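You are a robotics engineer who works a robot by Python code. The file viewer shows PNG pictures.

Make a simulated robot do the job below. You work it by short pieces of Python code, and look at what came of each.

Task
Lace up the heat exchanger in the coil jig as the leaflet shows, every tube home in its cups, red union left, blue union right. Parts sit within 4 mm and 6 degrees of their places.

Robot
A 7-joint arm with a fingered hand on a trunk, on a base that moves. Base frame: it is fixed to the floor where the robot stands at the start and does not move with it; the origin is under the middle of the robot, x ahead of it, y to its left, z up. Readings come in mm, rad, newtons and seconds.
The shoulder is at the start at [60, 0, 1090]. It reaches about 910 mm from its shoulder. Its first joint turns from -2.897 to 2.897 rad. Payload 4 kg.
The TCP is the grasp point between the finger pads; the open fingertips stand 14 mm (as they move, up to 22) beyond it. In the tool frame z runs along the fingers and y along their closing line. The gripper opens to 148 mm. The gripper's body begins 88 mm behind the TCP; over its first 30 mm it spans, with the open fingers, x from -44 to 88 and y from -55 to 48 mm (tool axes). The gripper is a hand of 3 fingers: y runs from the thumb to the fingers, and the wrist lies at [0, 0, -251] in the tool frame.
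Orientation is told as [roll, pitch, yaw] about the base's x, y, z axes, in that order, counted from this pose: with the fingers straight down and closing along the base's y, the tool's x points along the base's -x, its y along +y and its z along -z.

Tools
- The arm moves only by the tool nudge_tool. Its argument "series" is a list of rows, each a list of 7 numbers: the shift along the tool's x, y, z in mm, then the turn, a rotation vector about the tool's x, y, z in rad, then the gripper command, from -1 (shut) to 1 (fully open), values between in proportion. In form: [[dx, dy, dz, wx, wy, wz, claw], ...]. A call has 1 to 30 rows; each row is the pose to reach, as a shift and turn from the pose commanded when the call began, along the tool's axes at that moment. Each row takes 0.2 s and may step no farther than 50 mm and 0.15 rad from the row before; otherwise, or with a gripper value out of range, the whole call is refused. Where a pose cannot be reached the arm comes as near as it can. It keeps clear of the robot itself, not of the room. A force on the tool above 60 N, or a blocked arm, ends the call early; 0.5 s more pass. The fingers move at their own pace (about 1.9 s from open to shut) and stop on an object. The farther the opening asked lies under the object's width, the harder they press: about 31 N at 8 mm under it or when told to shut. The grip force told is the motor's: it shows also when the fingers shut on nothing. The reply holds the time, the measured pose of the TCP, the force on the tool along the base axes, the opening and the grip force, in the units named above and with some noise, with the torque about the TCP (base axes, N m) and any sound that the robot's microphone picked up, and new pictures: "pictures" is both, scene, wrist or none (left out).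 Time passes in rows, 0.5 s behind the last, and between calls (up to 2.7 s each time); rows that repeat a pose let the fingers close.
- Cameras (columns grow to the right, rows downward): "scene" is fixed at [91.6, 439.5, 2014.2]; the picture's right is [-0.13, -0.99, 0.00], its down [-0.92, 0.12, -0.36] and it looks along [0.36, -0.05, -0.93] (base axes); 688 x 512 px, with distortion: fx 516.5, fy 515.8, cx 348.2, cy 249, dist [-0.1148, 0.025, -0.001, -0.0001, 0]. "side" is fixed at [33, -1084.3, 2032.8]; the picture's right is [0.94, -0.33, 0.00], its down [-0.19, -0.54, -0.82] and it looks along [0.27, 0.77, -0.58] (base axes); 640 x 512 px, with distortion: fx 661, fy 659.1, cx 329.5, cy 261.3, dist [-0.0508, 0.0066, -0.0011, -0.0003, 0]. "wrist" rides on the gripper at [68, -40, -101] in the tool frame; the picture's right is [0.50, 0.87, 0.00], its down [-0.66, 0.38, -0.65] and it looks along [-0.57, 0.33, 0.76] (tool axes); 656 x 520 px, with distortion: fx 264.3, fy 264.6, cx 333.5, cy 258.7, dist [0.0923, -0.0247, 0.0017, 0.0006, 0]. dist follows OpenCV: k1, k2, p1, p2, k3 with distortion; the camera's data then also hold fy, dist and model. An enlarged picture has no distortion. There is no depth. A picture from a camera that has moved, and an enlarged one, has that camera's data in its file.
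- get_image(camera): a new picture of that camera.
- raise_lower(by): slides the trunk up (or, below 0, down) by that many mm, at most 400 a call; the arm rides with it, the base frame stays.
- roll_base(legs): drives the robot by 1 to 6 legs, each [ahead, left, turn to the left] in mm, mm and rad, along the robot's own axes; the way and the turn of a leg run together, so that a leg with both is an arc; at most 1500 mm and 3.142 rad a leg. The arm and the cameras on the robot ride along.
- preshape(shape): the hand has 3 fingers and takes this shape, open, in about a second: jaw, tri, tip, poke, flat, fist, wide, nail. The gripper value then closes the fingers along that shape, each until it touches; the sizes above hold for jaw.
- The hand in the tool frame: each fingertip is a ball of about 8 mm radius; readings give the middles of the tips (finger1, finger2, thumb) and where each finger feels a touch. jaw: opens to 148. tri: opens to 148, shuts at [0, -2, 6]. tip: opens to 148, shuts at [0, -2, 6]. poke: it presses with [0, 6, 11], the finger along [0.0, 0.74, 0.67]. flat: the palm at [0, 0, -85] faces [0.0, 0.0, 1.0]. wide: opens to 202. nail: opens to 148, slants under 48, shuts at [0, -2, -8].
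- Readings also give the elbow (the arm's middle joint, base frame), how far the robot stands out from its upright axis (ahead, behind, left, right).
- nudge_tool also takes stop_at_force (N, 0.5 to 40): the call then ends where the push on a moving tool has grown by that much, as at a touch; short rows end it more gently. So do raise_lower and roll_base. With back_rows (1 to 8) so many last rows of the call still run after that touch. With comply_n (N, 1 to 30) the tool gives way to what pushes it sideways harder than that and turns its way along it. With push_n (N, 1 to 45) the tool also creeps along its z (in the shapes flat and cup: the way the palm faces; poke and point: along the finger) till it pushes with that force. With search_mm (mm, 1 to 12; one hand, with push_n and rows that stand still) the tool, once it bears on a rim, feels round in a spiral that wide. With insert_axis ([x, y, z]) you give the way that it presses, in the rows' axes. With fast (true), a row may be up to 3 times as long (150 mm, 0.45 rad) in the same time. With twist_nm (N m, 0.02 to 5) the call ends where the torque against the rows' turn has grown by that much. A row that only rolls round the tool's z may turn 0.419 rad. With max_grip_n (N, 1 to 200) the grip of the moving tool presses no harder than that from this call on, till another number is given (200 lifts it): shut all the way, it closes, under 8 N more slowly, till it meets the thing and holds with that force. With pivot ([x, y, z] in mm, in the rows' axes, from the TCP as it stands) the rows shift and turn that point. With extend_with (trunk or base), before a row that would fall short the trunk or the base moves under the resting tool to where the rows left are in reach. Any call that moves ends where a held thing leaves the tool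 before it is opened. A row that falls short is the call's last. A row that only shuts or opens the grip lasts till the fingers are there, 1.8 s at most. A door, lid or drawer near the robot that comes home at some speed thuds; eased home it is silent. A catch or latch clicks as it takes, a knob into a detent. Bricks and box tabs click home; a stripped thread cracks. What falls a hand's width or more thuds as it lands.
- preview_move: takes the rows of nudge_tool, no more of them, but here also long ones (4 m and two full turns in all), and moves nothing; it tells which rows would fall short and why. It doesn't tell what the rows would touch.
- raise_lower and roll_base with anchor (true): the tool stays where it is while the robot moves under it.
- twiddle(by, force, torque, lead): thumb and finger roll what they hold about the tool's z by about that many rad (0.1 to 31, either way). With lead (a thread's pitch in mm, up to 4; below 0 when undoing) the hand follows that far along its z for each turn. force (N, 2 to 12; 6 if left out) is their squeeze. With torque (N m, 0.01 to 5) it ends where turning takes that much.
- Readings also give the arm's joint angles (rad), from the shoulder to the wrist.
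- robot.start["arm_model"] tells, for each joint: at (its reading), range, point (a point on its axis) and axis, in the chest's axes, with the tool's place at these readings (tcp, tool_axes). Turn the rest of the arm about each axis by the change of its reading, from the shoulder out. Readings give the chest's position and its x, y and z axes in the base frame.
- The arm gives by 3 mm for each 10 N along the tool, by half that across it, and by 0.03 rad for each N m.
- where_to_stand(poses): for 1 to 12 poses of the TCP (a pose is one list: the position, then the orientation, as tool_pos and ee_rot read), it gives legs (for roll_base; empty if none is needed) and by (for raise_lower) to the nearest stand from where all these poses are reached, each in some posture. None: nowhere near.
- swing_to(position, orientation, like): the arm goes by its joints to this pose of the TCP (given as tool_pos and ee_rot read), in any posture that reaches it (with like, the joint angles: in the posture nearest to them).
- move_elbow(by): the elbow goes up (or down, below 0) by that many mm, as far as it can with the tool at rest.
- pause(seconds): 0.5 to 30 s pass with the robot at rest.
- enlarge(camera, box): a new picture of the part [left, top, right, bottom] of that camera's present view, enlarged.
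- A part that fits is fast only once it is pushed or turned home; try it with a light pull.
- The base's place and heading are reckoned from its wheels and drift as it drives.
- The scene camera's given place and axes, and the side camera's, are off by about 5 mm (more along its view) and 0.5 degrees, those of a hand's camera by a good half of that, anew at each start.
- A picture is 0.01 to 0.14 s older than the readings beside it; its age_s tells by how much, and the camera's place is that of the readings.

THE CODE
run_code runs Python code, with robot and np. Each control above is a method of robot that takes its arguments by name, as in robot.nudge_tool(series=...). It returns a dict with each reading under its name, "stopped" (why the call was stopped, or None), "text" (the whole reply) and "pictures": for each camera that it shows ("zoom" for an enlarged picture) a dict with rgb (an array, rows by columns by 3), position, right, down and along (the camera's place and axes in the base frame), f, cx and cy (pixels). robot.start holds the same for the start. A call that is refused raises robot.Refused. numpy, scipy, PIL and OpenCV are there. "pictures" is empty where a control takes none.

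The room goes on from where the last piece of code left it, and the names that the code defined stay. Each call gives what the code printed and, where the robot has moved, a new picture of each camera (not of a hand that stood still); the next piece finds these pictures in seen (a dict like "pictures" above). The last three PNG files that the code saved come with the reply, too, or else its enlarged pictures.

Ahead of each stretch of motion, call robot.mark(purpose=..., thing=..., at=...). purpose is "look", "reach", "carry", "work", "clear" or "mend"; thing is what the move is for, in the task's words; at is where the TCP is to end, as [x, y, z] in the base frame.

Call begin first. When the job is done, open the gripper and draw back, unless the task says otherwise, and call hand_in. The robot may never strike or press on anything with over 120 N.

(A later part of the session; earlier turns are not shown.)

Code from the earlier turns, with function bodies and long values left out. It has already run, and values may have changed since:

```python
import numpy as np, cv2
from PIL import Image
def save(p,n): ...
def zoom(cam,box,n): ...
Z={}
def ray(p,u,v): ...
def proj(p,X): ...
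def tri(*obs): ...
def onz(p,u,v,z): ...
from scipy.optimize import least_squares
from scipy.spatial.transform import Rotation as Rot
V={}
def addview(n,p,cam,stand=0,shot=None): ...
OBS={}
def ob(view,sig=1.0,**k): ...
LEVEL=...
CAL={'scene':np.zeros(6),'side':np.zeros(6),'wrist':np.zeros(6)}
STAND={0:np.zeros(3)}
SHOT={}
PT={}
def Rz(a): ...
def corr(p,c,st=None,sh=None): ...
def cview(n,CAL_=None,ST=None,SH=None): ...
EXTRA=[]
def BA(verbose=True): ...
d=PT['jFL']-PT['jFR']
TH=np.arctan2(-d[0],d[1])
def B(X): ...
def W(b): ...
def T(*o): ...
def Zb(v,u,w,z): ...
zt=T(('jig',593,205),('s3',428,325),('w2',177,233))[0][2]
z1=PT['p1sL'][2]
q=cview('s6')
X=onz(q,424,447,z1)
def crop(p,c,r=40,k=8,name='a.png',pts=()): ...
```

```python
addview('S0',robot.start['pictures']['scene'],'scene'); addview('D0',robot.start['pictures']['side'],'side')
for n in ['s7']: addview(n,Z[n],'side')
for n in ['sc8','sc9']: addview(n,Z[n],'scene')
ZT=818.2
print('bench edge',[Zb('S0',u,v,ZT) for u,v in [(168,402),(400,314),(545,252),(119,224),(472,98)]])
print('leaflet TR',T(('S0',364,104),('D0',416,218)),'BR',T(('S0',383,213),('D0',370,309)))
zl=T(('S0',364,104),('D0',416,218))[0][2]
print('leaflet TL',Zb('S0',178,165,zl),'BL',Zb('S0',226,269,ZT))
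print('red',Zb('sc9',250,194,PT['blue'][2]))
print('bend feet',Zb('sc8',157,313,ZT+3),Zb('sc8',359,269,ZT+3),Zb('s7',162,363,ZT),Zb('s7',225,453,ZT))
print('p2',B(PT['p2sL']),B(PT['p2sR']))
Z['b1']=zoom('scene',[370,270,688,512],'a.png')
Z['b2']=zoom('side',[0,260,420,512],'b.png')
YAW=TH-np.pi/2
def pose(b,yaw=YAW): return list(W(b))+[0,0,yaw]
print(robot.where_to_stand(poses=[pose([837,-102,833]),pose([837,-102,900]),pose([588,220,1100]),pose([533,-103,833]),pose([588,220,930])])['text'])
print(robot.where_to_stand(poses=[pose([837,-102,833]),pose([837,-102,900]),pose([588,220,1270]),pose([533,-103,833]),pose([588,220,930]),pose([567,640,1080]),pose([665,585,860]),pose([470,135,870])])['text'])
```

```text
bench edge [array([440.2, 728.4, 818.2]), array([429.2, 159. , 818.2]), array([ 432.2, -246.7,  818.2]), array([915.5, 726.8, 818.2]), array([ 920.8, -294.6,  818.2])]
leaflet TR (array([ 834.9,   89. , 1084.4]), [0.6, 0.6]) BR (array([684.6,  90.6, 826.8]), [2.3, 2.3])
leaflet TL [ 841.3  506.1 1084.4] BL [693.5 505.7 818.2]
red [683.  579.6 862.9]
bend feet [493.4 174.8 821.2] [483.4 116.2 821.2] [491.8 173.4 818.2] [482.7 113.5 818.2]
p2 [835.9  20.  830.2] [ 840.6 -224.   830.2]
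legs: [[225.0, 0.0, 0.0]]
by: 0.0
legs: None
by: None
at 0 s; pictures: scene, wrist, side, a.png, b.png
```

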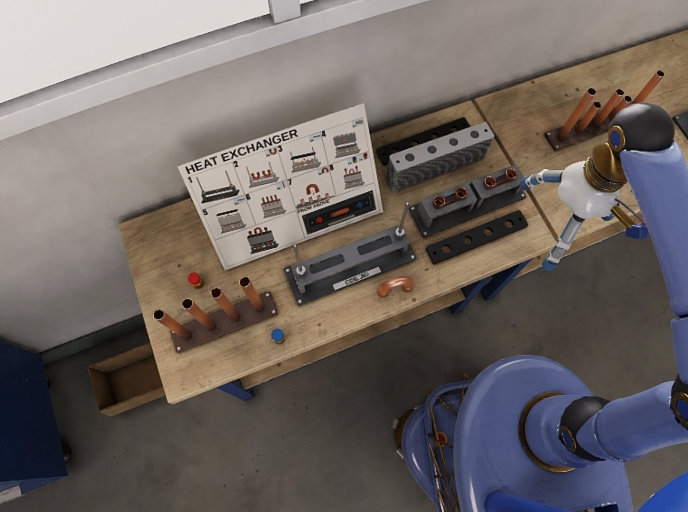

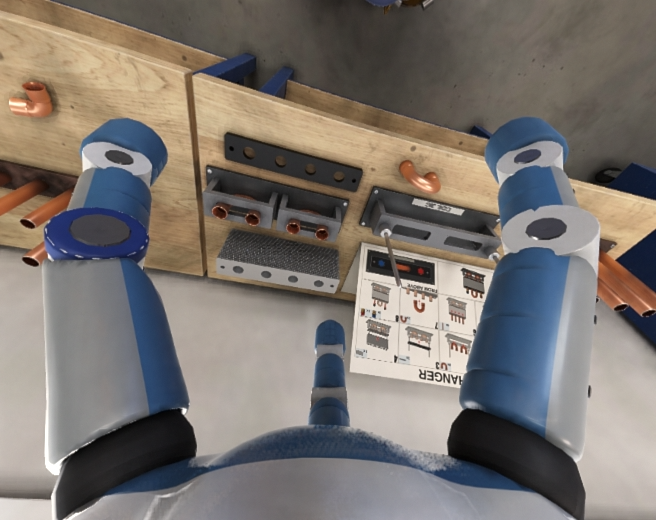

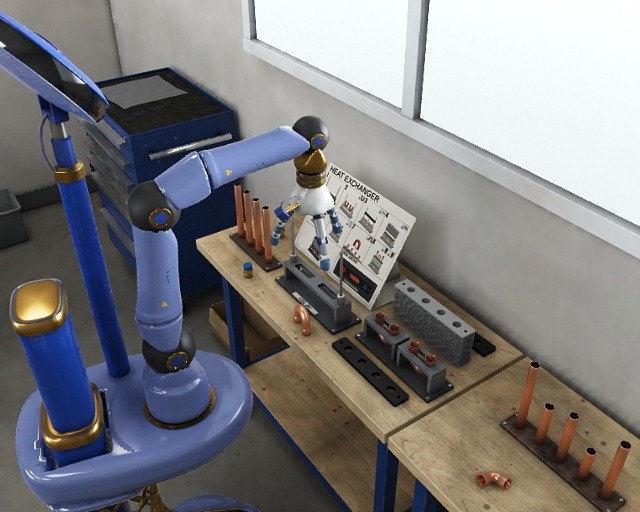

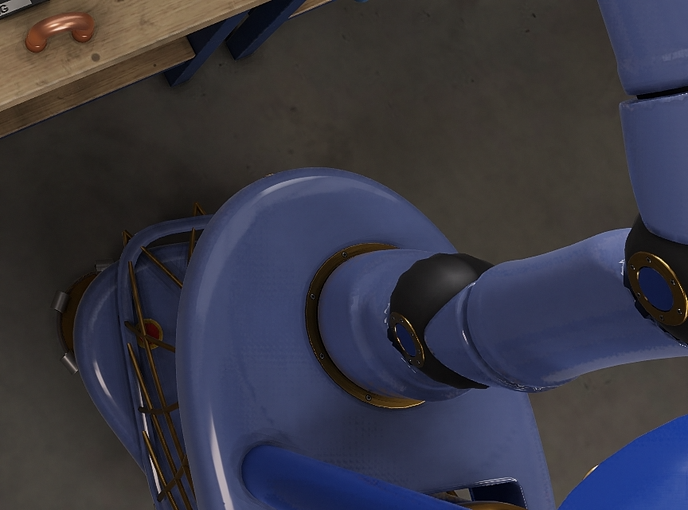

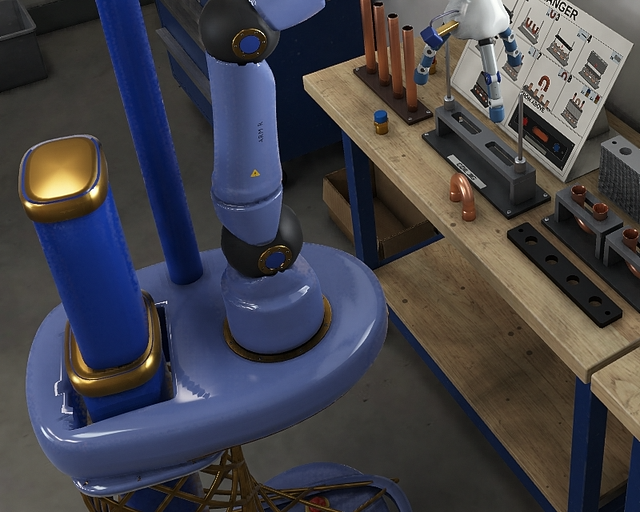

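```python
addview('b1',Z['b1'],'scene'); addview('b2',Z['b2'],'side')
for uv in [(310,168),(240,190),(200,240),(178,350),(390,195),(450,250)]:
    X=onz(cview('b1'),*uv,890); print('plat',X,B(X))
for uv in [(57,300),(75,280),(110,265),(60,350),(125,232),(197,205),(270,174)]:
    for z in (60,250):
        X=onz(cview('b1'),*uv,z); print('base',uv,X,B(X),end=' | ')
    print()
for uv in [(388,310),(375,268),(330,245),(370,365),(300,410)]:
    X=onz(cview('b2'),*uv,890); print('plat side',X)
print('shelf edge',Zb('b1',20,128,200),Zb('b1',160,72,200), 'leg foot',Zb('b1',178,86,0))
AM=robot.start['arm_model']
def fk(q,chest=np.array([0,0,1089.8]),hd=0):
    R=np.eye(3);t=np.zeros(3);pts=[]
    for qi,a,p,ax in zip(q,AM['at'],AM['point'],AM['axis']):
        p=np.array(p);ax=np.array(ax)/np.linalg.norm(ax)
        pts.append(R@p+t)
        Q=Rot.from_rotvec(ax*(qi-a)).as_matrix()
        t=R@(p-Q@p)+t;R=R@Q
    H=Rz(hd)
    return chest+H@(R@AM['tcp']+t),H@R@np.array(AM['tool_axes']).T,[chest+H@p for p in pts]
print(fk(robot.start['joint angles'])[0])
for P in ([[837,-102,833]],[[837,-102,833],[837,-102,900]],[[753,-93,915],[753,-93,1000]],[[567,640,1080],[683,580,860],[588,220,1270],[488,145,870]]):
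    print(robot.where_to_stand(poses=[pose(b) for b in P])['text'])
```

```text
plat [227.5  23.2 890. ] [225.6 -37.7 890. ]
plat [213.6 106.8 890. ] [234.2  46.7 890. ]
plat [166.5 162.4 890. ] [203.4 112.8 890. ]
plat [ 59.7 209.  890. ] [112.7 185.8 890. ]
plat [187.3 -58.  890. ] [ 165.4 -105.3  890. ]
plat [ 121.7 -106.8  890. ] [  89.2 -135.1  890. ]
base (57, 300) [147.2 245.   60. ] [206.6 197.5  60. ] | base (57, 300) [142.1 263.9 250. ] [206.6 217.1 250. ] | 
base (75, 280) [177.9 205.9  60. ] [225.9 151.7  60. ] | base (75, 280) [169.9 228.6 250. ] [224.1 175.7 250. ] | 
base (110, 265) [196.2 135.9  60. ] [225.1  79.4  60. ] | base (110, 265) [186.3 165.4 250. ] [223.3 110.4 250. ] | 
base (60, 350) [ 60.9 253.3  60. ] [125.6 228.3  60. ] | base (60, 350) [ 64.3 271.4 250. ] [133.5 244.8 250. ] | 
base (125, 232) [252.   96.8  60. ] [268.6  26.9  60. ] | base (125, 232) [236.7 130.1 250. ] [262.6  63.1 250. ] | 
base (197, 205) [284.1 -50.3  60. ] [ 260.8 -123.4   60. ] | base (197, 205) [265.7  -2.7 250. ] [255.6 -72.6 250. ] | 
base (270, 174) [ 324.3 -204.2   60. ] [ 259.  -282.5   60. ] | base (270, 174) [ 301.9 -141.6  250. ] [ 253.9 -216.2  250. ] | 
plat side [225.3  -6.2 890. ]
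plat side [228.   91.6 890. ]
plat side [169.4 170.8 890. ]
plat side [ 173.4 -103.9  890. ]
plat side [  61.8 -149.7  890. ]
shelf edge [504.9 151.1 200. ] [ 501.3 -134.3  200. ] leg foot [ 492.9 -214.3    0. ]
[ 394.1   37.1 1256.3]
legs: [[225.0, 0.0, 0.0]]
by: 0.0
legs: [[225.0, 0.0, 0.0]]
by: 0.0
legs: [[225.0, 0.0, 0.0]]
by: 0.0
legs: [[75.0, 375.0, 0.0]]
by: 0.0
at 0 s; pictures: scene, wrist, side
```

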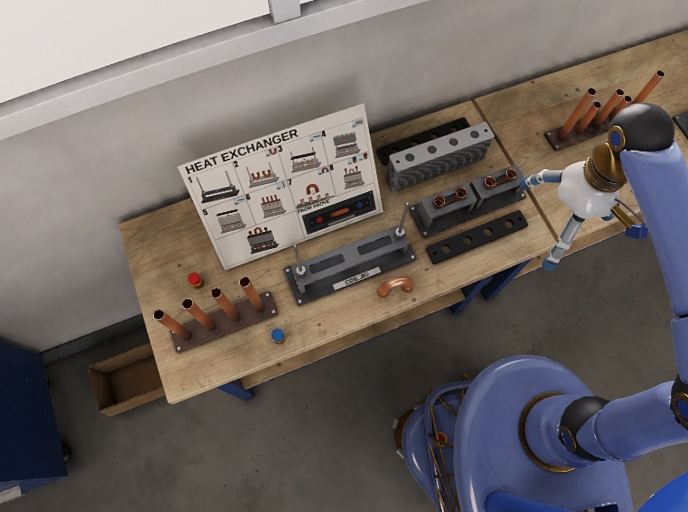

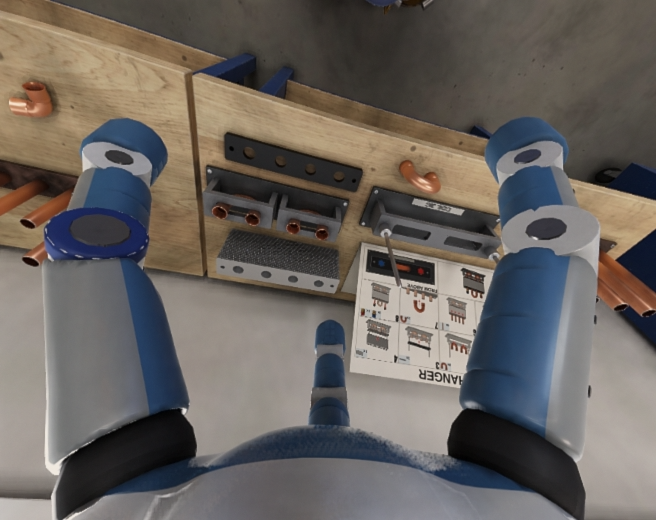

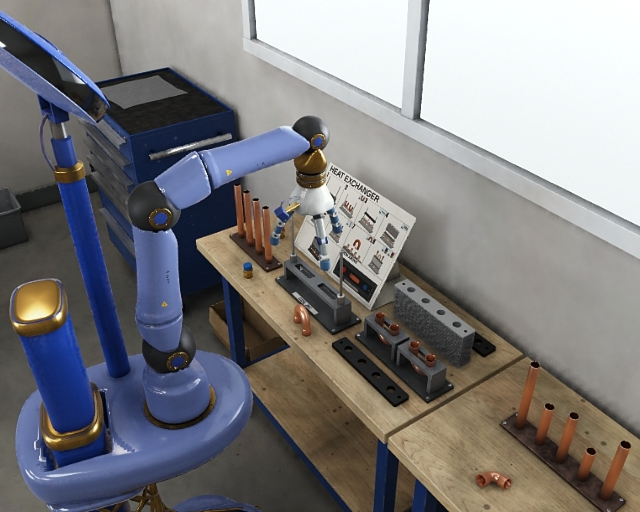

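```python
from scipy.ndimage import map_coordinates, gaussian_filter
def ortho(q,C,half,res=0.1):
    n=int(2*half/res)+1; g=(np.arange(n)-(n-1)/2)*res
    aa,ll=np.meshgrid(-g,-g,indexing='ij')
    X=np.array(C)+np.stack([aa.ravel(),ll.ravel(),0*aa.ravel()],1)@Rz(TH).T
    uv=proj(q,X).reshape(n,n,2).astype(np.float32)
    return cv2.remap(q['rgb'],uv[...,0],uv[...,1],cv2.INTER_CUBIC)
def fitcirc(im,r0,r1,res,search=3.0,mode='edge',arc=None):
    g=gaussian_filter(np.sqrt(im.astype(float)+4),(0.15/res,0.15/res,0)); n=im.shape[0]; c0=(n-1)/2
    ang=np.linspace(0,2*np.pi,72,endpoint=False) if arc is None else np.radians(np.linspace(arc[0],arc[1],60)); cs,sn=np.cos(ang),np.sin(ang)
    gy,gx=np.gradient(g,axis=(0,1))
    if mode=='ridge':
        gg=g.sum(2); RG=gg-gaussian_filter(gg,0.6/res)
    def resp(x,y,c,s):
        if mode=='ridge': return np.maximum(map_coordinates(RG,[y,x],order=1),0)
        return np.sqrt(sum((map_coordinates(gx[...,k],[y,x],order=1)*c+map_coordinates(gy[...,k],[y,x],order=1)*s)**2 for k in range(3)))
    o=np.arange(-search,search+.01,0.25)/res; rr=np.arange(r0,r1+.01,0.25)/res
    OX,OY,RR=np.meshgrid(o,o,rr,indexing='ij')
    sc=np.sqrt(resp(c0+OX[...,None]+RR[...,None]*cs,c0+OY[...,None]+RR[...,None]*sn,cs,sn)).mean(-1)
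    i=np.unravel_index(sc.argmax(),sc.shape); cx,cy,r=c0+OX[i],c0+OY[i],RR[i]
    for w in (0.5,0.35):
        dr=np.arange(-w,w+.001,0.025)/res
        e=resp(cx+(r+dr[:,None])*cs,cy+(r+dr[:,None])*sn,cs,sn); k=e.argmax(0); wt=np.sqrt(e.max(0)/(e.max()+1e-9))*((k>0)&(k<len(dr)-1))
        px,py=cx+(r+dr[k])*cs,cy+(r+dr[k])*sn
        s=least_squares(lambda x:wt*(np.hypot(px-x[0],py-x[1])-x[2]),[cx,cy,r],loss='soft_l1',f_scale=0.08/res); cx,cy,r=s.x
    return cx,cy,r,float(np.sqrt(np.mean(s.fun**2))*res)
def kind(n):
    if n[0] in 'jk' or n in('tFL','tFR','tBR','tBL'): return (1.5,2.6,'edge',8)
    if n[0]=='c' and n[1].isdigit(): return (12,13.5,'ridge',19)
    if n[0]=='t' and n[1].isdigit(): return (10,11.2,'ridge',17)
    if n[-2:] in('sL','sR'): return (4.3,5.2,'edge',11)
    if n[:3] in ('red','blu'): return (10,13,'edge',19)
    return (11,12.2,'edge',18)
def meas(q,C,k,search=2.5,arc=None):
    r0,r1,mode,half=k; half=max(half,r1+search+2); res=half/110
    im=ortho(q,C,half,res); cx,cy,r,e=fitcirc(im,r0,r1,res,search,mode,arc); c0=(im.shape[0]-1)/2
    X=np.array(C)+W([-(cy-c0)*res,-(cx-c0)*res,0])
    vis=np.ascontiguousarray((255*(im/255.)**0.7).astype(np.uint8))
    for a in np.linspace(0,2*np.pi,24,endpoint=False): cv2.circle(vis,(int(round(cx+r*np.cos(a))),int(round(cy+r*np.sin(a)))),1,(0,255,0),-1)
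    return X,r*res,e,cv2.resize(vis,(160,160),interpolation=cv2.INTER_AREA)
def montage(T_,name,nc=8):
    T_=list(T_)
    while len(T_)%nc and len(T_)>nc: T_.append(np.zeros_like(T_[0]))
    Image.fromarray(np.vstack([np.hstack(T_[i:i+nc]) for i in range(0,len(T_),nc)])).save(name)
tiles=[];NEW={}
for (v,n),o in list(OBS.items()):
    if n.startswith('rod'): continue
    q=cview(v); C=onz(q,o[0],o[1],PT[n][2])
    X,r,e,vis=meas(q,C,kind(n),search=1.0); uv=proj(q,X); NEW[(v,n)]=(uv,r,e,uv-o[:2])
    cv2.putText(vis,f'{v} {n} {r:.1f}',(2,12),0,0.42,(255,255,0),1); tiles.append(vis)
montage(tiles[:48],'a.png'); montage(tiles[48:],'b.png')
print(np.mean([v[3] for v in NEW.values()],0).round(2).tolist(), [(k,v[3].round(1).tolist()) for k,v in NEW.items() if np.hypot(*v[3])>1.3])
```

```text
[-0.09, -0.21] [(('s3', 'tFR'), [-0.3, -1.3]), (('w2', 'jFR'), [-1.0, -1.0]), (('w2', 'jBR'), [-0.5, -1.6]), (('right', 'kFL'), [-0.1, -1.5]), (('s5', 'kFR'), [-0.2, -1.3]), (('s6', 'c3'), [0.2, 2.8]), (('w1', 'kFR'), [1.3, -1.2]), (('w1', 'kFL'), [1.1, -1.0]), (('w1', 'jBR'), [-0.6, -1.2]), (('w1', 'c4'), [-1.0, 1.1])]
at 0 s; pictures: a.png, b.png
```

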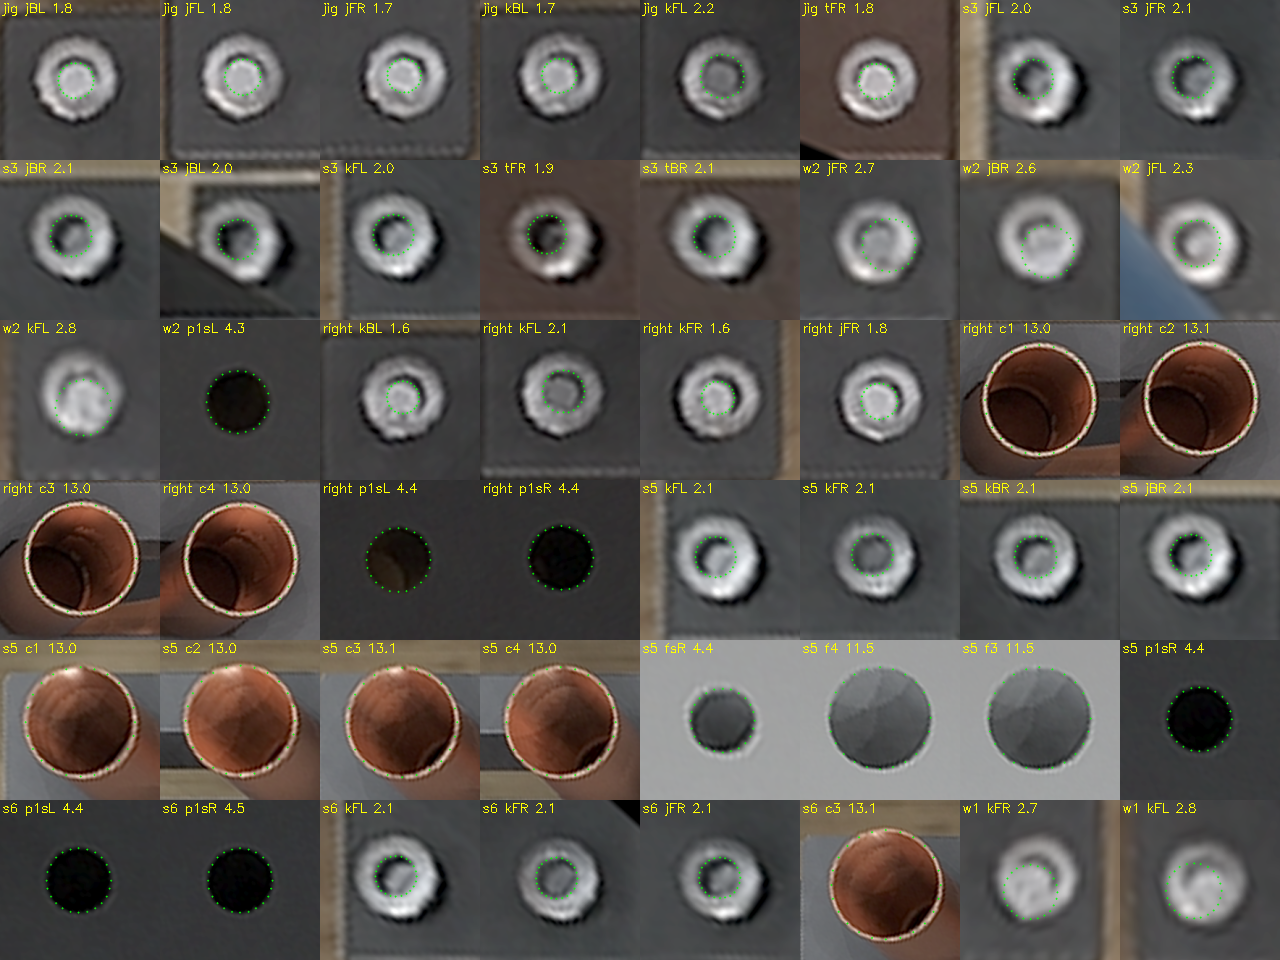

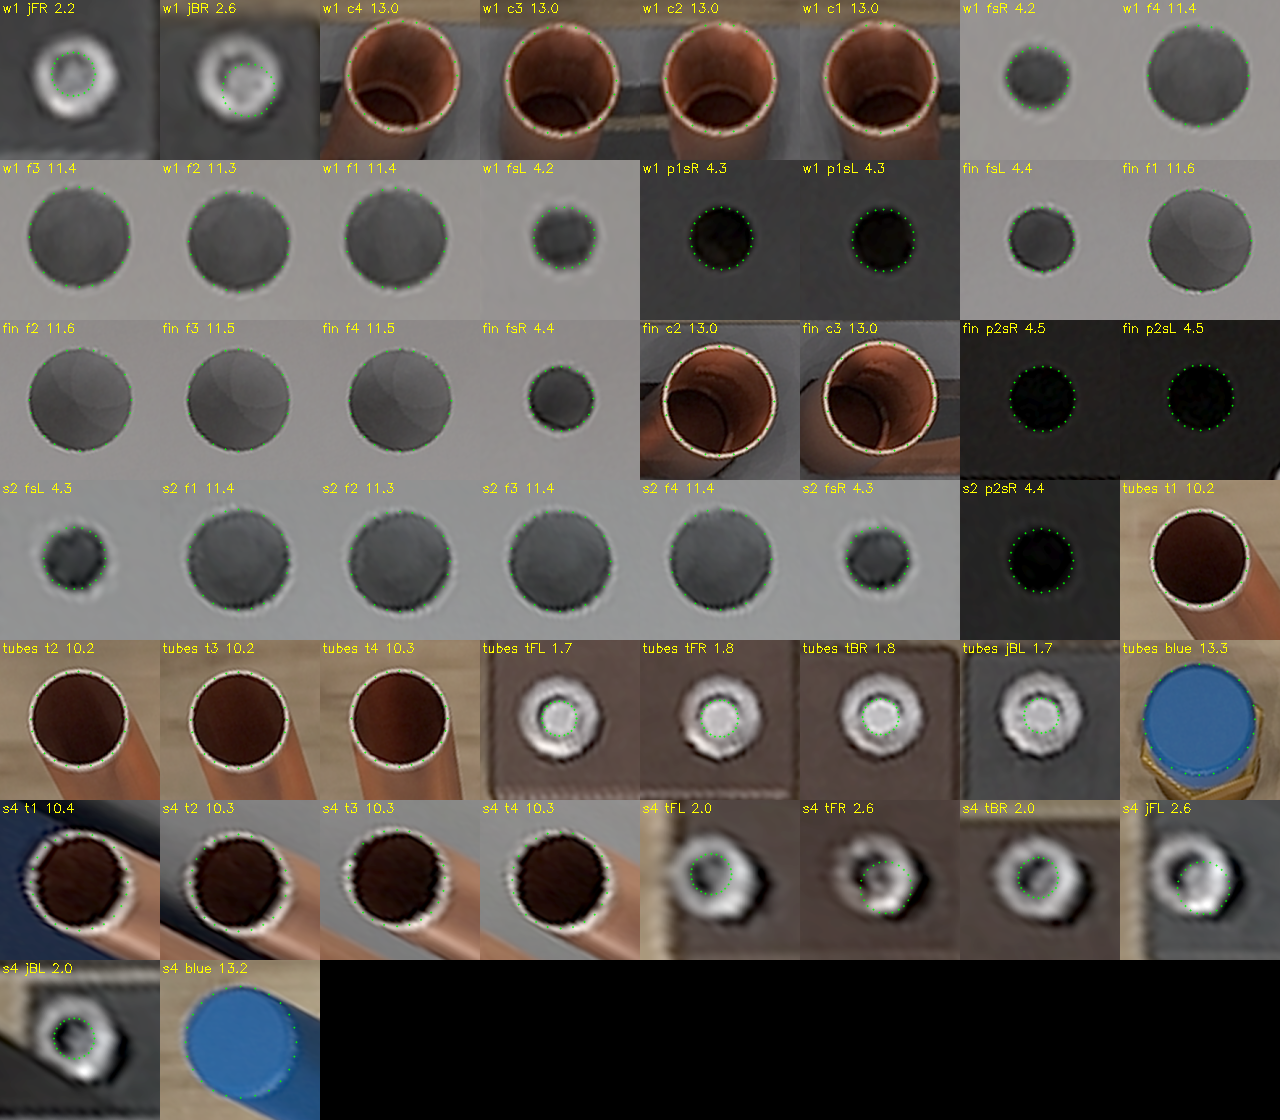

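```python
_kind=kind
def kind(n):
    if n[0] in 'jk' or n in('tFL','tFR','tBR','tBL'): return (3.8,4.6,'edge',8)
    return _kind(n)
for (v,n),o in list(OBS.items()):
    if n.startswith('rod') or n=='blue': OBS[(v,n)]=(o[0]-.1,o[1]-.2,1.2) if o[2]==1 else o; continue
    q=cview(v); C=onz(q,o[0],o[1],PT[n][2])
    X,r,e,vis=meas(q,C,kind(n),search=1.0); uv=proj(q,X); OBS[(v,n)]=(uv[0],uv[1],0.5 if n[0] in 'jk' or n[:2] in('tF','tB') else 0.3)
s=BA()
for n in ['rodL','rodR','jFL','jFR','jBL','jBR','c1','c2','c3','c4']: print(n,B(PT[n]))
R0=np.diag([-1.,1,-1])
def Rof(e): return Rot.from_euler('xyz',e).as_matrix()@R0
def Eof(R): return Rot.from_matrix(R@R0.T).as_euler('xyz')
LOG=[]; CUR={'stand':0}
def note(r):
    if 'tool_pos' in r: CUR['r']=r; LOG.append({k:v for k,v in r.items() if k!='pictures'})
    return r
note(robot.start)
robot.mark(purpose='reach',thing='U bend',at=[570,36,1256])
r=note(robot.roll_base(legs=[[175,0,0]])); print(r['text'])
CUR['stand']=1; STAND[1]=np.zeros(3)
```

```text
rms 0.3261655061159178 worst [('w2', 'rodR', [-2.5, -0.4]), ('s3', 'rodR', [-1.0, -1.2]), ('right', 'rodR', [-0.9, -0.1]), ('jig', 'rodR', [0.3, 0.5]), ('s4', 'blue', [-0.3, 0.1])]
scene [ 1.6 -2.5  6. ] [0.11, 0.42, -0.56]
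side [ 0.5 -1.1 -6.6] [0.17, 0.14, 0.13]
wrist [ 1.5 -0.6  0.2] [-0.07, 0.24, 0.26]
rodL [ 588.6  341.2 1063.3]
rodR [ 588.3   97.4 1063.3]
jFL [545.8 366.4 830. ]
jFR [545.5  72.3 830. ]
jBL [630.  366.3 830. ]
jBR [629.6  72.3 830. ]
c1 [627.5 -25.8 910.6]
c2 [627.4 -85.8 910.6]
c3 [ 627.4 -165.8  910.6]
c4 [ 627.3 -225.8  910.6]
t: 1.9
tool_pos: [570.0, 35.9, 1255.7]
ee_rot: [0.001, 0.002, -0.001]
wrist_force: [0.0, -0.2, 0.3]
moment: [0.02, -0.03, -0.01]
finger_gap: 147.7
grip_force: 0.1
shape: jaw
fingertips: [[71.6, 40.8, 6.4], [-71.6, 41.3, 6.2], [0.6, -82.3, 6.3]]
joint angles: [-0.19, -0.049, -0.075, 1.487, -0.003, 1.703, -1.456]
elbow: [258.8, 0.6, 1428.5]
trunk travel left (down, up): [-525.0, 65.0]
robot x, y, heading: [174.7, 0.5, -0.001]
stands out: [476.0, 308.0, 342.0, 262.0]
chest position: [176.8, 0.1, 1089.4]
chest axes: [[1.0, -0.002, 0.0007], [0.002, 1.0, -0.0001], [-0.0007, 0.0001, 1.0]]
at 2 s; pictures: scene, wrist, side
```

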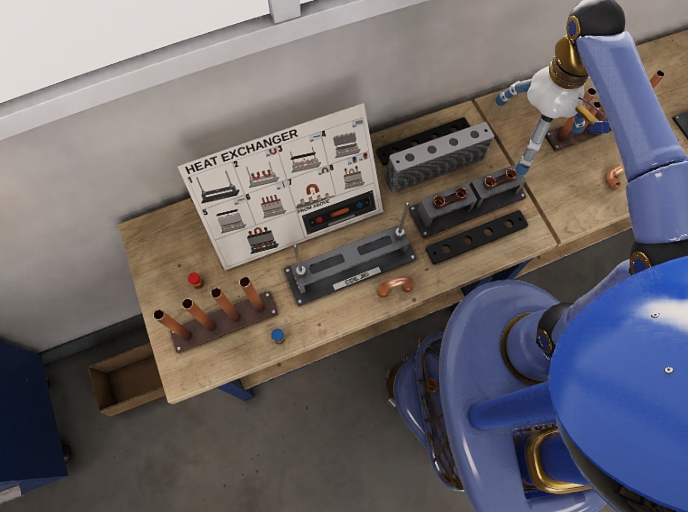

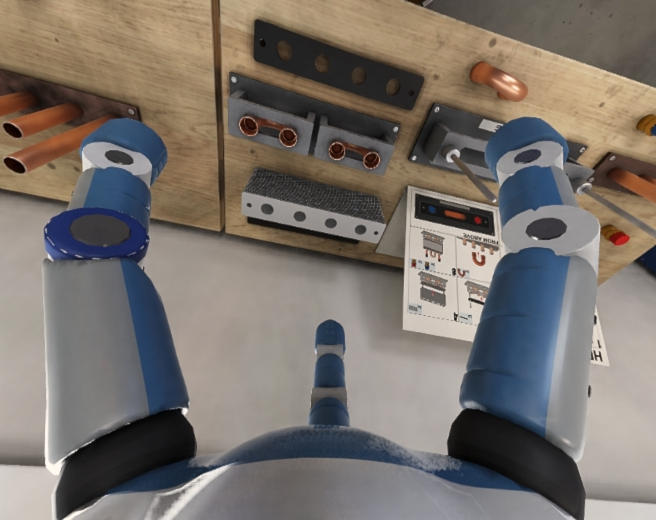

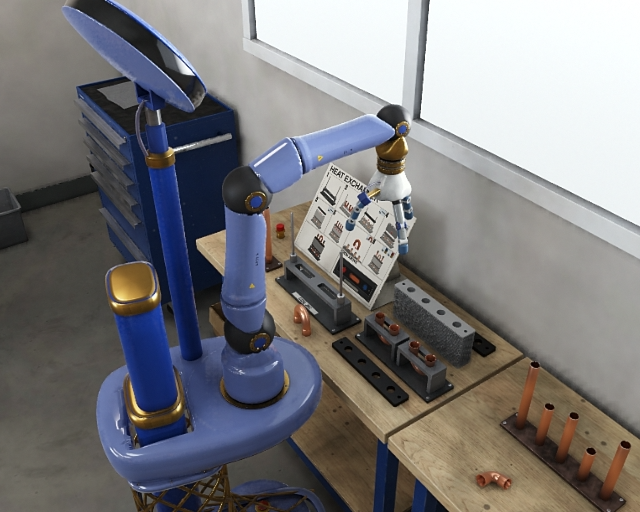

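```python
SHOTINFO={}
def wristnow(cam='wrist'):
    return robot.get_image(camera=cam)['pictures'][cam]
def cor(p,cam,sh=None):
    return corr(p,CAL[cam],STAND[CUR['stand']] if cam=='wrist' else None,sh)
def zoomat(cam,p0,X,rad,sh=None):
    q=cor(p0,cam,sh); P=np.array(X)+rad*np.array([[1,0,0],[-1,0,0],[0,1,0],[0,-1,0],[.7,.7,0],[.7,-.7,0],[-.7,.7,0],[-.7,-.7,0]])
    if ((P-q['position'])@q['along']).min()<20: return None
    uv=proj(q,P); c=proj(q,X); H,Wd=p0['rgb'].shape[:2]
    if not(3<c[0]<Wd-3 and 3<c[1]<H-3): return None
    d=(np.array(X)-q['position']); 
    if d@q['along']/np.linalg.norm(d)<0.55: return None
    hw=max(Wd/12,np.abs(uv[:,0]-c[0]).max()+4); hh=max(H/12,np.abs(uv[:,1]-c[1]).max()+4)
    l=min(max(c[0]-hw,0),Wd-2*hw); t=min(max(c[1]-hh,0),H-2*hh)
    return robot.enlarge(camera=cam,box=[int(max(l,0)),int(max(t,0)),int(min(l+2*hw,Wd)),int(min(t+2*hh,H))])['pictures']['zoom']
def shot(sn,names,search=3.0,out='a.png',cam='wrist'):
    p0=wristnow(cam); SHOTINFO[sn]=dict(p0=p0,r=CUR['r']); tiles=[]; txt=[]
    for n in names:
        k=kind(n); z=zoomat(cam,p0,PT[n],k[1]+search+3)
        if z is None: continue
        vn=f'{sn}_{n}'; addview(vn,z,cam,CUR['stand'],sn if cam=='wrist' else None); q=cview(vn)
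        X,r,e,vis=meas(q,PT[n],k,search); uv=proj(q,X)
        sc=z['f']/np.linalg.norm(X-q['position'])
        OBS[(vn,n)]=(uv[0],uv[1],np.hypot(0.4,(0.25 if k[1]<4.7 else 0.12)*sc))
        cv2.putText(vis,f'{n} {r:.1f}',(2,12),0,0.45,(255,255,0),1); tiles.append(vis); txt.append(f'{n}:{B(X-PT[n])[:2]}')
    print(' '.join(txt))
    if tiles and out: montage(tiles,out)
def drop(sn,*ns):
    for n in ns: OBS.pop((f'{sn}_{n}',n),None)
shot('w1s',['c1','c2','c3','c4','kFL','kFR','jFR','jBR','jFL','p1sL','p1sR','fsL','fsR','f1','f2','f3','f4','tFR'],search=4)
def camrel(r,p): 
    R=Rof(r['ee_rot']); return R.T@(p['position']-r['tool_pos']), R.T@np.stack([p['right'],p['down'],p['along']],1)
print(camrel(robot.start,robot.start['pictures']['wrist'])[0],camrel(CUR['r'],SHOTINFO['w1s']['p0'])[0], SHOTINFO['w1s']['p0']['position'], seen['wrist']['position'])
```

```text
c1:[ 3.  -3.1] c2:[ 2.8 -3.1] c3:[ 2.5 -3.1] c4:[ 2.3 -3. ] kFL:[ 3.1 -3. ] kFR:[ 2.3 -2.9] jFR:[ 3.3 -2.8] jBR:[ 3.3 -3.1] jFL:[ 4.1 -2.6] p1sL:[ 3.1 -2.8] p1sR:[ 2.5 -2.7] fsL:[ 3.  -3.5] fsR:[ 2.2 -3.4] f1:[ 3.  -3.5] f2:[ 2.8 -3.5] f3:[ 2.5 -3.5] f4:[ 2.3 -3.4] tFR:[ 4.3 -2.5]
[  69.7  -38.2 -101.4] [  67.9  -40.  -101.4] [ 502.3   -4.1 1357.2] [ 502.3   -4.1 1357.2]
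at 2 s; pictures: a.png
```

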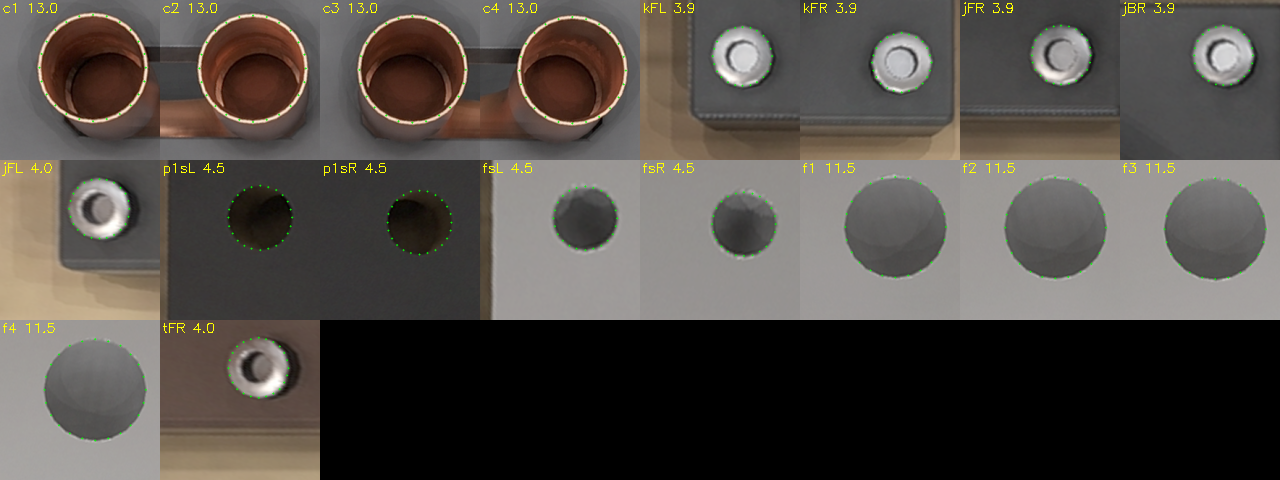

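```python
from scipy.spatial.transform import Slerp
s=BA()
def w2o(X,R=None):
    st=STAND[CUR['stand']]; Q=Rz(-st[2]); x=Q@(np.array(X,float)-[st[0],st[1],0]); return x if R is None else (x,Q@R)
def o2w(x,R=None):
    st=STAND[CUR['stand']]; Q=Rz(st[2]); X=Q@np.array(x,float)+[st[0],st[1],0]; return X if R is None else (X,Q@R)
def RB(yaw_deg=-90,tilt=(0,0,0)):   # tool orientation in the bench frame
    return Rot.from_rotvec(tilt).as_matrix()@Rz(np.radians(yaw_deg))@R0
def here(r=None):
    r=r or CUR['r']; X,R=o2w(r['tool_pos'],Rof(r['ee_rot'])); return B(X),Rz(-TH)@R
def claw(g): return float(np.clip(g/74-1,-1,1))
def mkrows(p0,Ra,way,Rb,g0,g1,step=42,rad=60,ease=True,rspan=(0,1),gspan=(0,1),rstep=0.13):
    P=[np.array(p0,float)]+[np.array(w,float) for w in way]; D=[P[0]]
    for i in range(1,len(P)-1):
        a,b,c=P[i-1],P[i],P[i+1]; ra=rad[i-1] if hasattr(rad,'__len__') else rad
        la,lc=np.linalg.norm(b-a),np.linalg.norm(c-b); d1=min(ra,la*(0.5 if i>1 else 1)); d2=min(ra,lc*(0.5 if i<len(P)-2 else 1))
        s_=b+(a-b)/max(la,1e-6)*d1; e_=b+(c-b)/max(lc,1e-6)*d2
        for t in np.linspace(0,1,16): D.append((1-t)**2*s_+2*t*(1-t)*b+t*t*e_)
    D.append(P[-1]); D=np.array(D); S=np.r_[0,np.cumsum(np.linalg.norm(np.diff(D,axis=0),axis=1)+1e-6)]; L=S[-1]
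    rv=Rot.from_matrix(Ra.T@Rb).as_rotvec(); ang=np.linalg.norm(rv)
    for n in range(1,200):
        k=np.arange(n)+.5; w=np.minimum(1,np.minimum((k+.5)/2.5,(n-k+.3)/3.2)) if ease else np.ones(n); u=np.cumsum(w)/w.sum()
        f=np.clip((u-rspan[0])/(rspan[1]-rspan[0]),0,1)
        if np.diff(np.r_[0,u]).max()*L<=step and np.diff(np.r_[0,f]).max()*ang<=rstep: break
    gf=np.clip((u-gspan[0])/(gspan[1]-gspan[0]),0,1)
    rows=[]
    for ui,fi,gi in zip(u,f,gf):
        x=np.array([np.interp(ui*L,S,D[:,j]) for j in range(3)])
        rows.append([float(v) for v in list(Ra.T@(x-P[0]))+list(rv*fi)+[claw(g0+(g1-g0)*gi)]])
    return rows
CUR['g']=148
def brief(r):
    p,R=here(r); e=np.degrees(Rot.from_matrix(R@RB().T).as_rotvec())
    print(f"t {r['t']} stop {r['stopped']} | bench {p} rot {np.round(e,2).tolist()} | F {Rz(-TH)@np.array(r['wrist_force'])} M {np.round(Rz(-TH)@np.array(r['moment']),2).tolist()} gap {r['finger_gap']} grip {r['grip_force']} tips {r['fingertips']}")
    ex=[l for l in r['text'].split('\n') if l.split(':')[0] not in ('t','tool_pos','ee_rot','wrist_force','moment','finger_gap','grip_force','shape','fingertips','elbow','robot x, y, heading','stands out','chest position','chest axes','joint angles','trunk travel left (down, up)')]
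    if ex: print('   ',ex)
def send(rows,**kw):
    r=note(robot.nudge_tool(series=rows,**kw)); brief(r); return r
def go(way,R=None,g=None,dry=False,frm=None,kw={},hold=0,**k):
    p0,Ra=frm or here(); g=CUR['g'] if g is None else g
    rows=mkrows(p0,Ra,way,Ra if R is None else R,CUR['g'],g,**k); rows+= [rows[-1]]*hold
    if dry: print(len(rows),robot.preview_move(series=rows)['text']); return rows
    r=send(rows,**kw); CUR['g']=g; return r
def mark(purpose,thing,b): robot.mark(purpose=purpose,thing=thing,at=[round(float(v),1) for v in w2o(W(b))])
c2=B(PT['c2']); print(c2,here())
go([c2+[0,0,200],c2+[0,0,70]],RB(),46,dry=True)
mark('reach','U bend',c2+[0,0,-2])
r=go([c2+[0,0,200],c2+[0,0,70]],RB(),46,rspan=(0,.85))
print(r['text'])
```

```text
rms 0.3064645681533549 worst [('w2', 'rodR', [-2.5, -0.5]), ('s3', 'rodR', [-1.0, -1.3]), ('right', 'rodR', [-0.9, -0.1]), ('jig', 'rodR', [0.3, 0.4]), ('w2', 'kFL', [-0.2, 0.3])]
scene [ 1.6 -2.5  6.1] [0.1, 0.43, -0.56]
side [ 0.6 -0.8 -6.7] [0.17, 0.13, 0.13]
wrist [ 1.6 -0.6  0.1] [-0.04, 0.22, 0.25]
stand 1 [-3.5  0.8] 0.16187535300889425
[627.3 -85.9 910.4] (array([ 556.4, -112.4, 1255.7]), array([[-1. ,  0.3, -0. ],
       [ 0.3,  1. ,  0. ],
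       [ 0. ,  0. , -1. ]]))
13 every row is in reach
fingertips at the last pose, as now bent (base frame): [[654.0, 159.0, 975.0], [691.0, 22.0, 975.0], [554.0, 58.0, 975.0]]
t 5.2 stop None | bench [629.6 -85.7 979. ] rot [-0.11, 0.06, 0.1] | F [0.5 0.4 0.6] M [0.02, 0.0, 0.04] gap 43.1 grip 0.1 tips [[22.4, 13.0, 3.6], [-22.3, 12.5, 4.5], [-0.3, -27.2, 5.0]]
    ["joints allow a turn about the tool's z of: [4.014, -3.142]"]
t: 5.2
tool_pos: [633.7, 80.8, 979.0]
ee_rot: [-0.001, -0.002, -1.305]
wrist_force: [0.4, 0.5, 0.6]
moment: [0.02, 0.01, 0.04]
finger_gap: 43.1
grip_force: 0.1
shape: jaw
fingertips: [[22.4, 13.0, 3.6], [-22.3, 12.5, 4.5], [-0.3, -27.2, 5.0]]
joint angles: [-0.264, 0.283, -0.068, 1.958, 0.021, 0.904, -0.084]
elbow: [361.4, 29.1, 1403.2]
joints allow a turn about the tool's z of: [4.014, -3.142]
trunk travel left (down, up): [-525.0, 65.0]
robot x, y, heading: [174.5, 0.5, -0.001]
stands out: [511.0, 307.0, 342.0, 262.0]
chest position: [177.3, 0.1, 1089.4]
chest axes: [[1.0, -0.0021, -0.0001], [0.0021, 1.0, -0.0001], [0.0001, 0.0001, 1.0]]
at 5 s; pictures: scene, wrist, side
```

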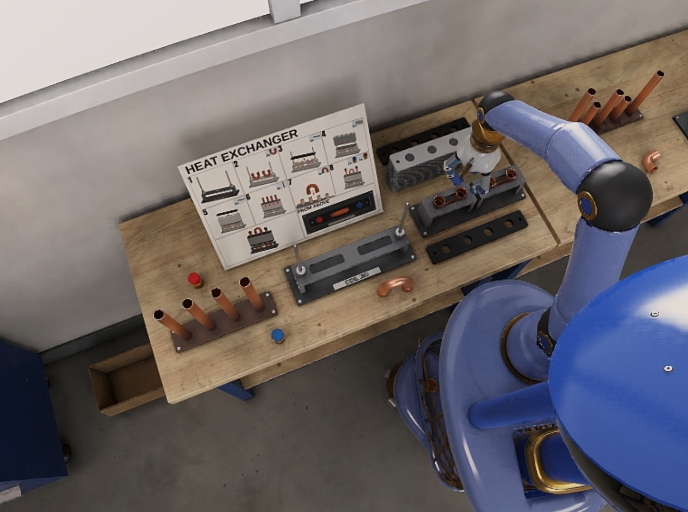

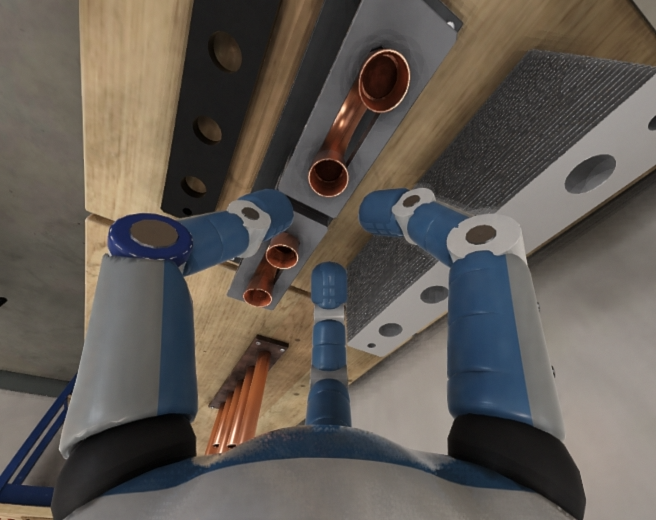

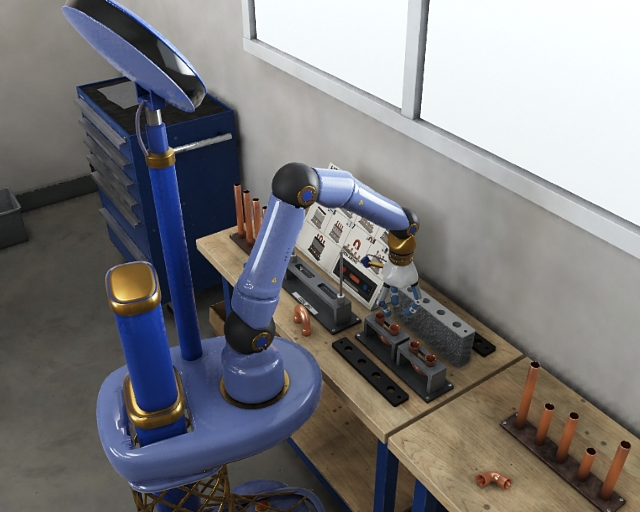

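```python
shot('w2s',['c1','c2','c3','c4','kBL','fsR','f2','f3','f4'],search=4)
p=SHOTINFO['w2s']['p0']; print(camrel(CUR['r'],p)[0],p['position'],p['age_s'])
def fkr(r):
    A=np.array(r['chest axes']).T; x,R,_=fk(r['joint angles'],np.zeros(3)); return np.array(r['chest position'])+A@x,A@R
for k in SHOTINFO:
    r=SHOTINFO[k]['r'];p=SHOTINFO[k]['p0']; x,R=fkr(r); print(k,x,np.array(r['tool_pos']),R.T@(p['position']-x), np.degrees(Rot.from_matrix(R.T@Rof(r['ee_rot'])).as_rotvec()).round(2).tolist())
    print(np.round(camrel(r,p)[1],4).tolist())
s=BA(); print(SHOT['w2s'][:3],SHOT['w1s'][:3]); print(B(PT['c2']),here()[0])
zoom('wrist',[200,120,480,340],'b.png')
```

```text
c1:[-1.2  2.7] c2:[-1.1  2.9] c3:[-1.1  3.1] c4:[-1.1  3.2] kBL:[-1.2  2.6] fsR:[-1.4  3.3] f2:[-1.5 -0.7] f3:[-1.7  3.2] f4:[-1.5  3.2]
[  69.3  -39.8 -101.7] [ 577.1  137.4 1080.6] 0.017
w1s [ 570.6   36.4 1256.2] [ 570.    35.9 1255.7] [  68.1  -40.6 -101.1] [-0.02, 0.17, -0.06]
[[0.498, -0.6542, -0.5693], [0.8672, 0.3778, 0.3243], [0.0029, -0.6551, 0.7555]]
w2s [633.5  80.9 979.9] [633.7  80.8 979. ] [  69.2  -39.7 -100.8] [-0.11, 0.02, 0.1]
[[0.4996, -0.6541, -0.5679], [0.8662, 0.3799, 0.3244], [0.0035, -0.6541, 0.7564]]
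rms 2.3287377266437272 worst [('w2s_f2', 'f2', [19.9, -17.1]), ('w2', 'rodR', [-2.4, -0.6]), ('s3', 'rodR', [-1.0, -1.3]), ('w2s_c1', 'c1', [-0.0, 1.0]), ('w1s_f2', 'f2', [-0.9, -0.5])]
scene [-0.  -2.2  6.6] [0.11, 0.42, -0.59]
side [ 1.1 -1.5 -5.4] [0.16, 0.11, 0.11]
wrist [2.8 0.3 1.4] [-0.03, 0.23, 0.22]
stand 1 [-3.4  0.6] 0.16638224340737195
[ 0.  -0.1  0.3] [-0.   0.1 -0.1]
[628.3 -84.2 909.6] [629.7 -85.8 979. ]
at 5 s; pictures: a.png, b.png
```

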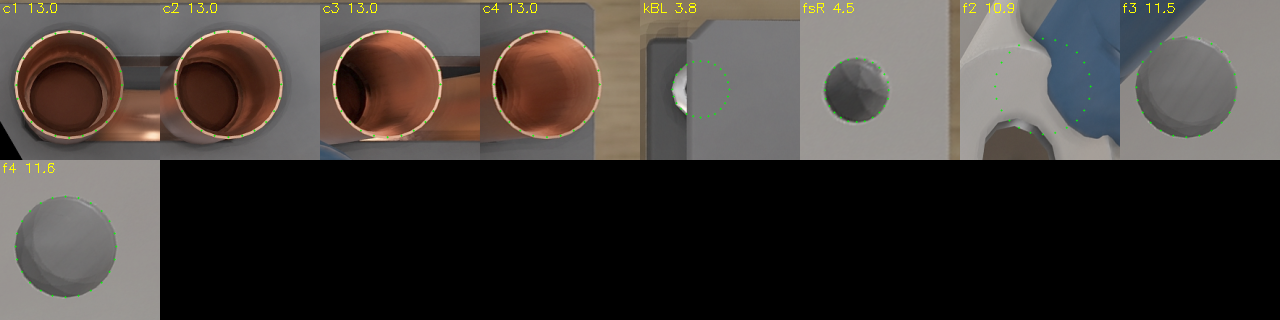

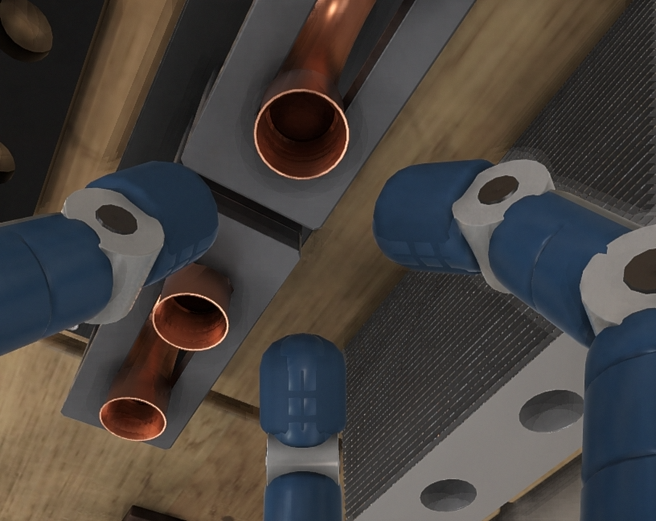

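```python
drop('w2s','f2','kBL')
zf=zoom('wrist',[275,240,385,327],'a.png'); zb=zoom('wrist',[275,345,385,432],'b.png')
def edges(z,v,u0,u1,w=12):
    g=gaussian_filter(z['rgb'].astype(float),(2,1,0))[v]; d=np.linalg.norm(np.gradient(g,axis=0),axis=1)
    out=[]
    for u in (u0,u1):
        k=u-w+d[u-w:u+w].argmax(); out.append(k+0.5*(d[k-1]-d[k+1])/(d[k-1]-2*d[k]+d[k+1]))
    return out
print(zf['f'],zf['cx'],zf['cy'],zb['f'],zb['cx'],zb['cy'])
Z['sd']=zoom('side',[350,240,440,330],'c.png')
```

```text
1582.7 348.8 113.4 1598.1 349.0 -501.6
at 5 s; pictures: a.png, b.png, c.png
```

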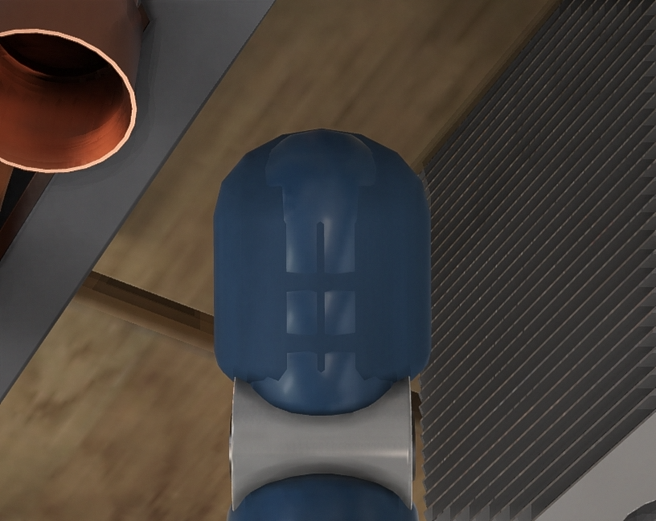

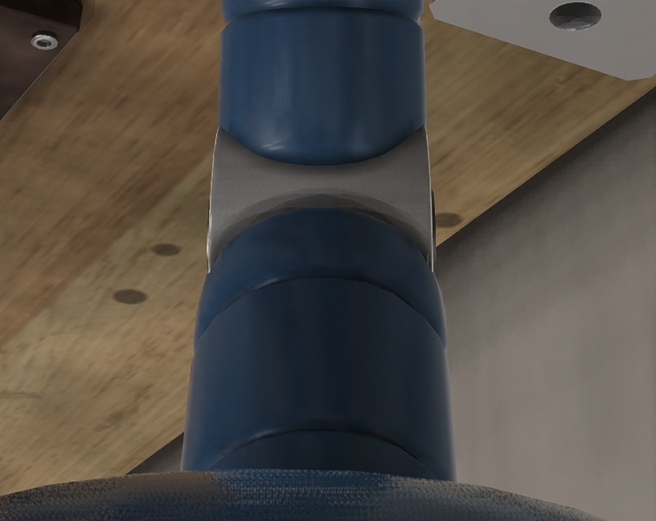

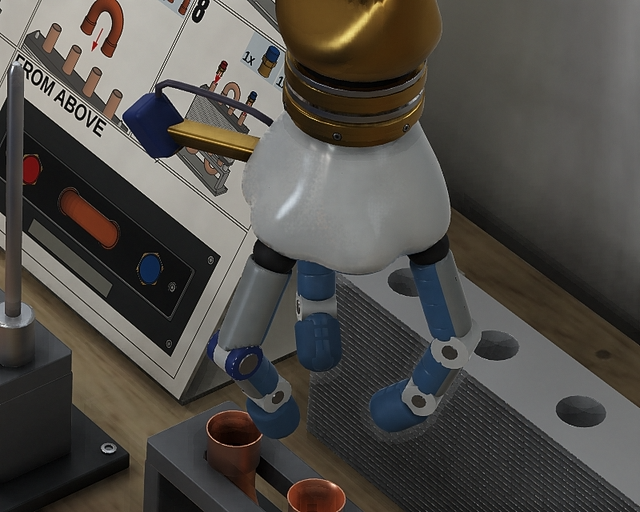

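```python
EXTRA.append(lambda P,C,S,H:[(C['wrist'][0]+148*C['wrist'][4]-2.15)/0.3])
s=BA(); print(SHOT['w2s'][:3],SHOT['w1s'][:3],SHOT['w0'][:3])
CAMT=np.array([68.7,-39.6,-101.3]); CAMR=None
Rs=[camrel(SHOTINFO[k]['r'],SHOTINFO[k]['p0'])[1] for k in SHOTINFO]+[camrel(robot.start,robot.start['pictures']['wrist'])[1]]
CAMR=Rot.from_matrix(np.array(Rs)).mean().as_matrix()
def toolfrom(q):   # tool pose (bench) from a corrected wrist view
    Rc=np.stack([q['right'],q['down'],q['along']],1); c=CAL['wrist']
    Rg=Rc@Rot.from_rotvec(-c[3:]).as_matrix(); pg=q['position']-Rg@c[:3]; R=Rg@CAMR.T
    return B(pg-R@CAMT),Rz(-TH)@R
print(toolfrom(cview('w2s_c2'))[0],here()[0],B(o2w(fkr(CUR['r'])[0])),B(PT['c2']))
c2=B(PT['c2'])
p0=(toolfrom(cview('w2s_c2'))[0]+here()[0])/2
r=go([c2+[0,0,30],c2+[0,0,-4]],RB(),frm=(p0,here()[1]),step=25)
zoom('wrist',[230,170,430,330],'a.png')
```

```text
rms 0.3020671839953277 worst [('w2', 'rodR', [-2.4, -0.6]), ('s3', 'rodR', [-1.0, -1.4]), ('right', 'rodR', [-0.9, -0.2]), ('jig', 'rodR', [0.3, 0.4]), ('w2', 'kFL', [-0.2, 0.3])]
scene [ 0.2 -3.4  7. ] [0.08, 0.44, -0.57]
side [ 2.1 -1.1 -5.5] [0.16, 0.11, 0.14]
wrist [1.7 0.5 1.6] [0.01, 0.24, 0.24]
stand 1 [-2.8  1. ] 0.12810111150407816
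[ 0.5 -0.1  0.2] [-0.5  0.1 -0.1] [-0.1  0.  -0.1]
[630.5 -85.7 979.5] [630.4 -86.1 979. ] [630.2 -85.9 979.9] [628.6 -85.2 909.6]
t 6.7 stop None | bench [627.  -86.7 909.6] rot [0.17, -0.29, -0.33] | F [-0.4  0.4  8.4] M [0.04, -0.07, 0.04] gap 46.7 grip 0.1 tips [[26.6, 14.8, 4.6], [-26.0, 15.0, 5.0], [-0.4, -31.2, 5.9]]
    ['touch: [[25.6, 15.8, 14.5], [-27.2, 12.4, 15.3], -]', "joints allow a turn about the tool's z of: [4.014, -3.84]"]
at 7 s; pictures: scene, wrist, side, a.png
```

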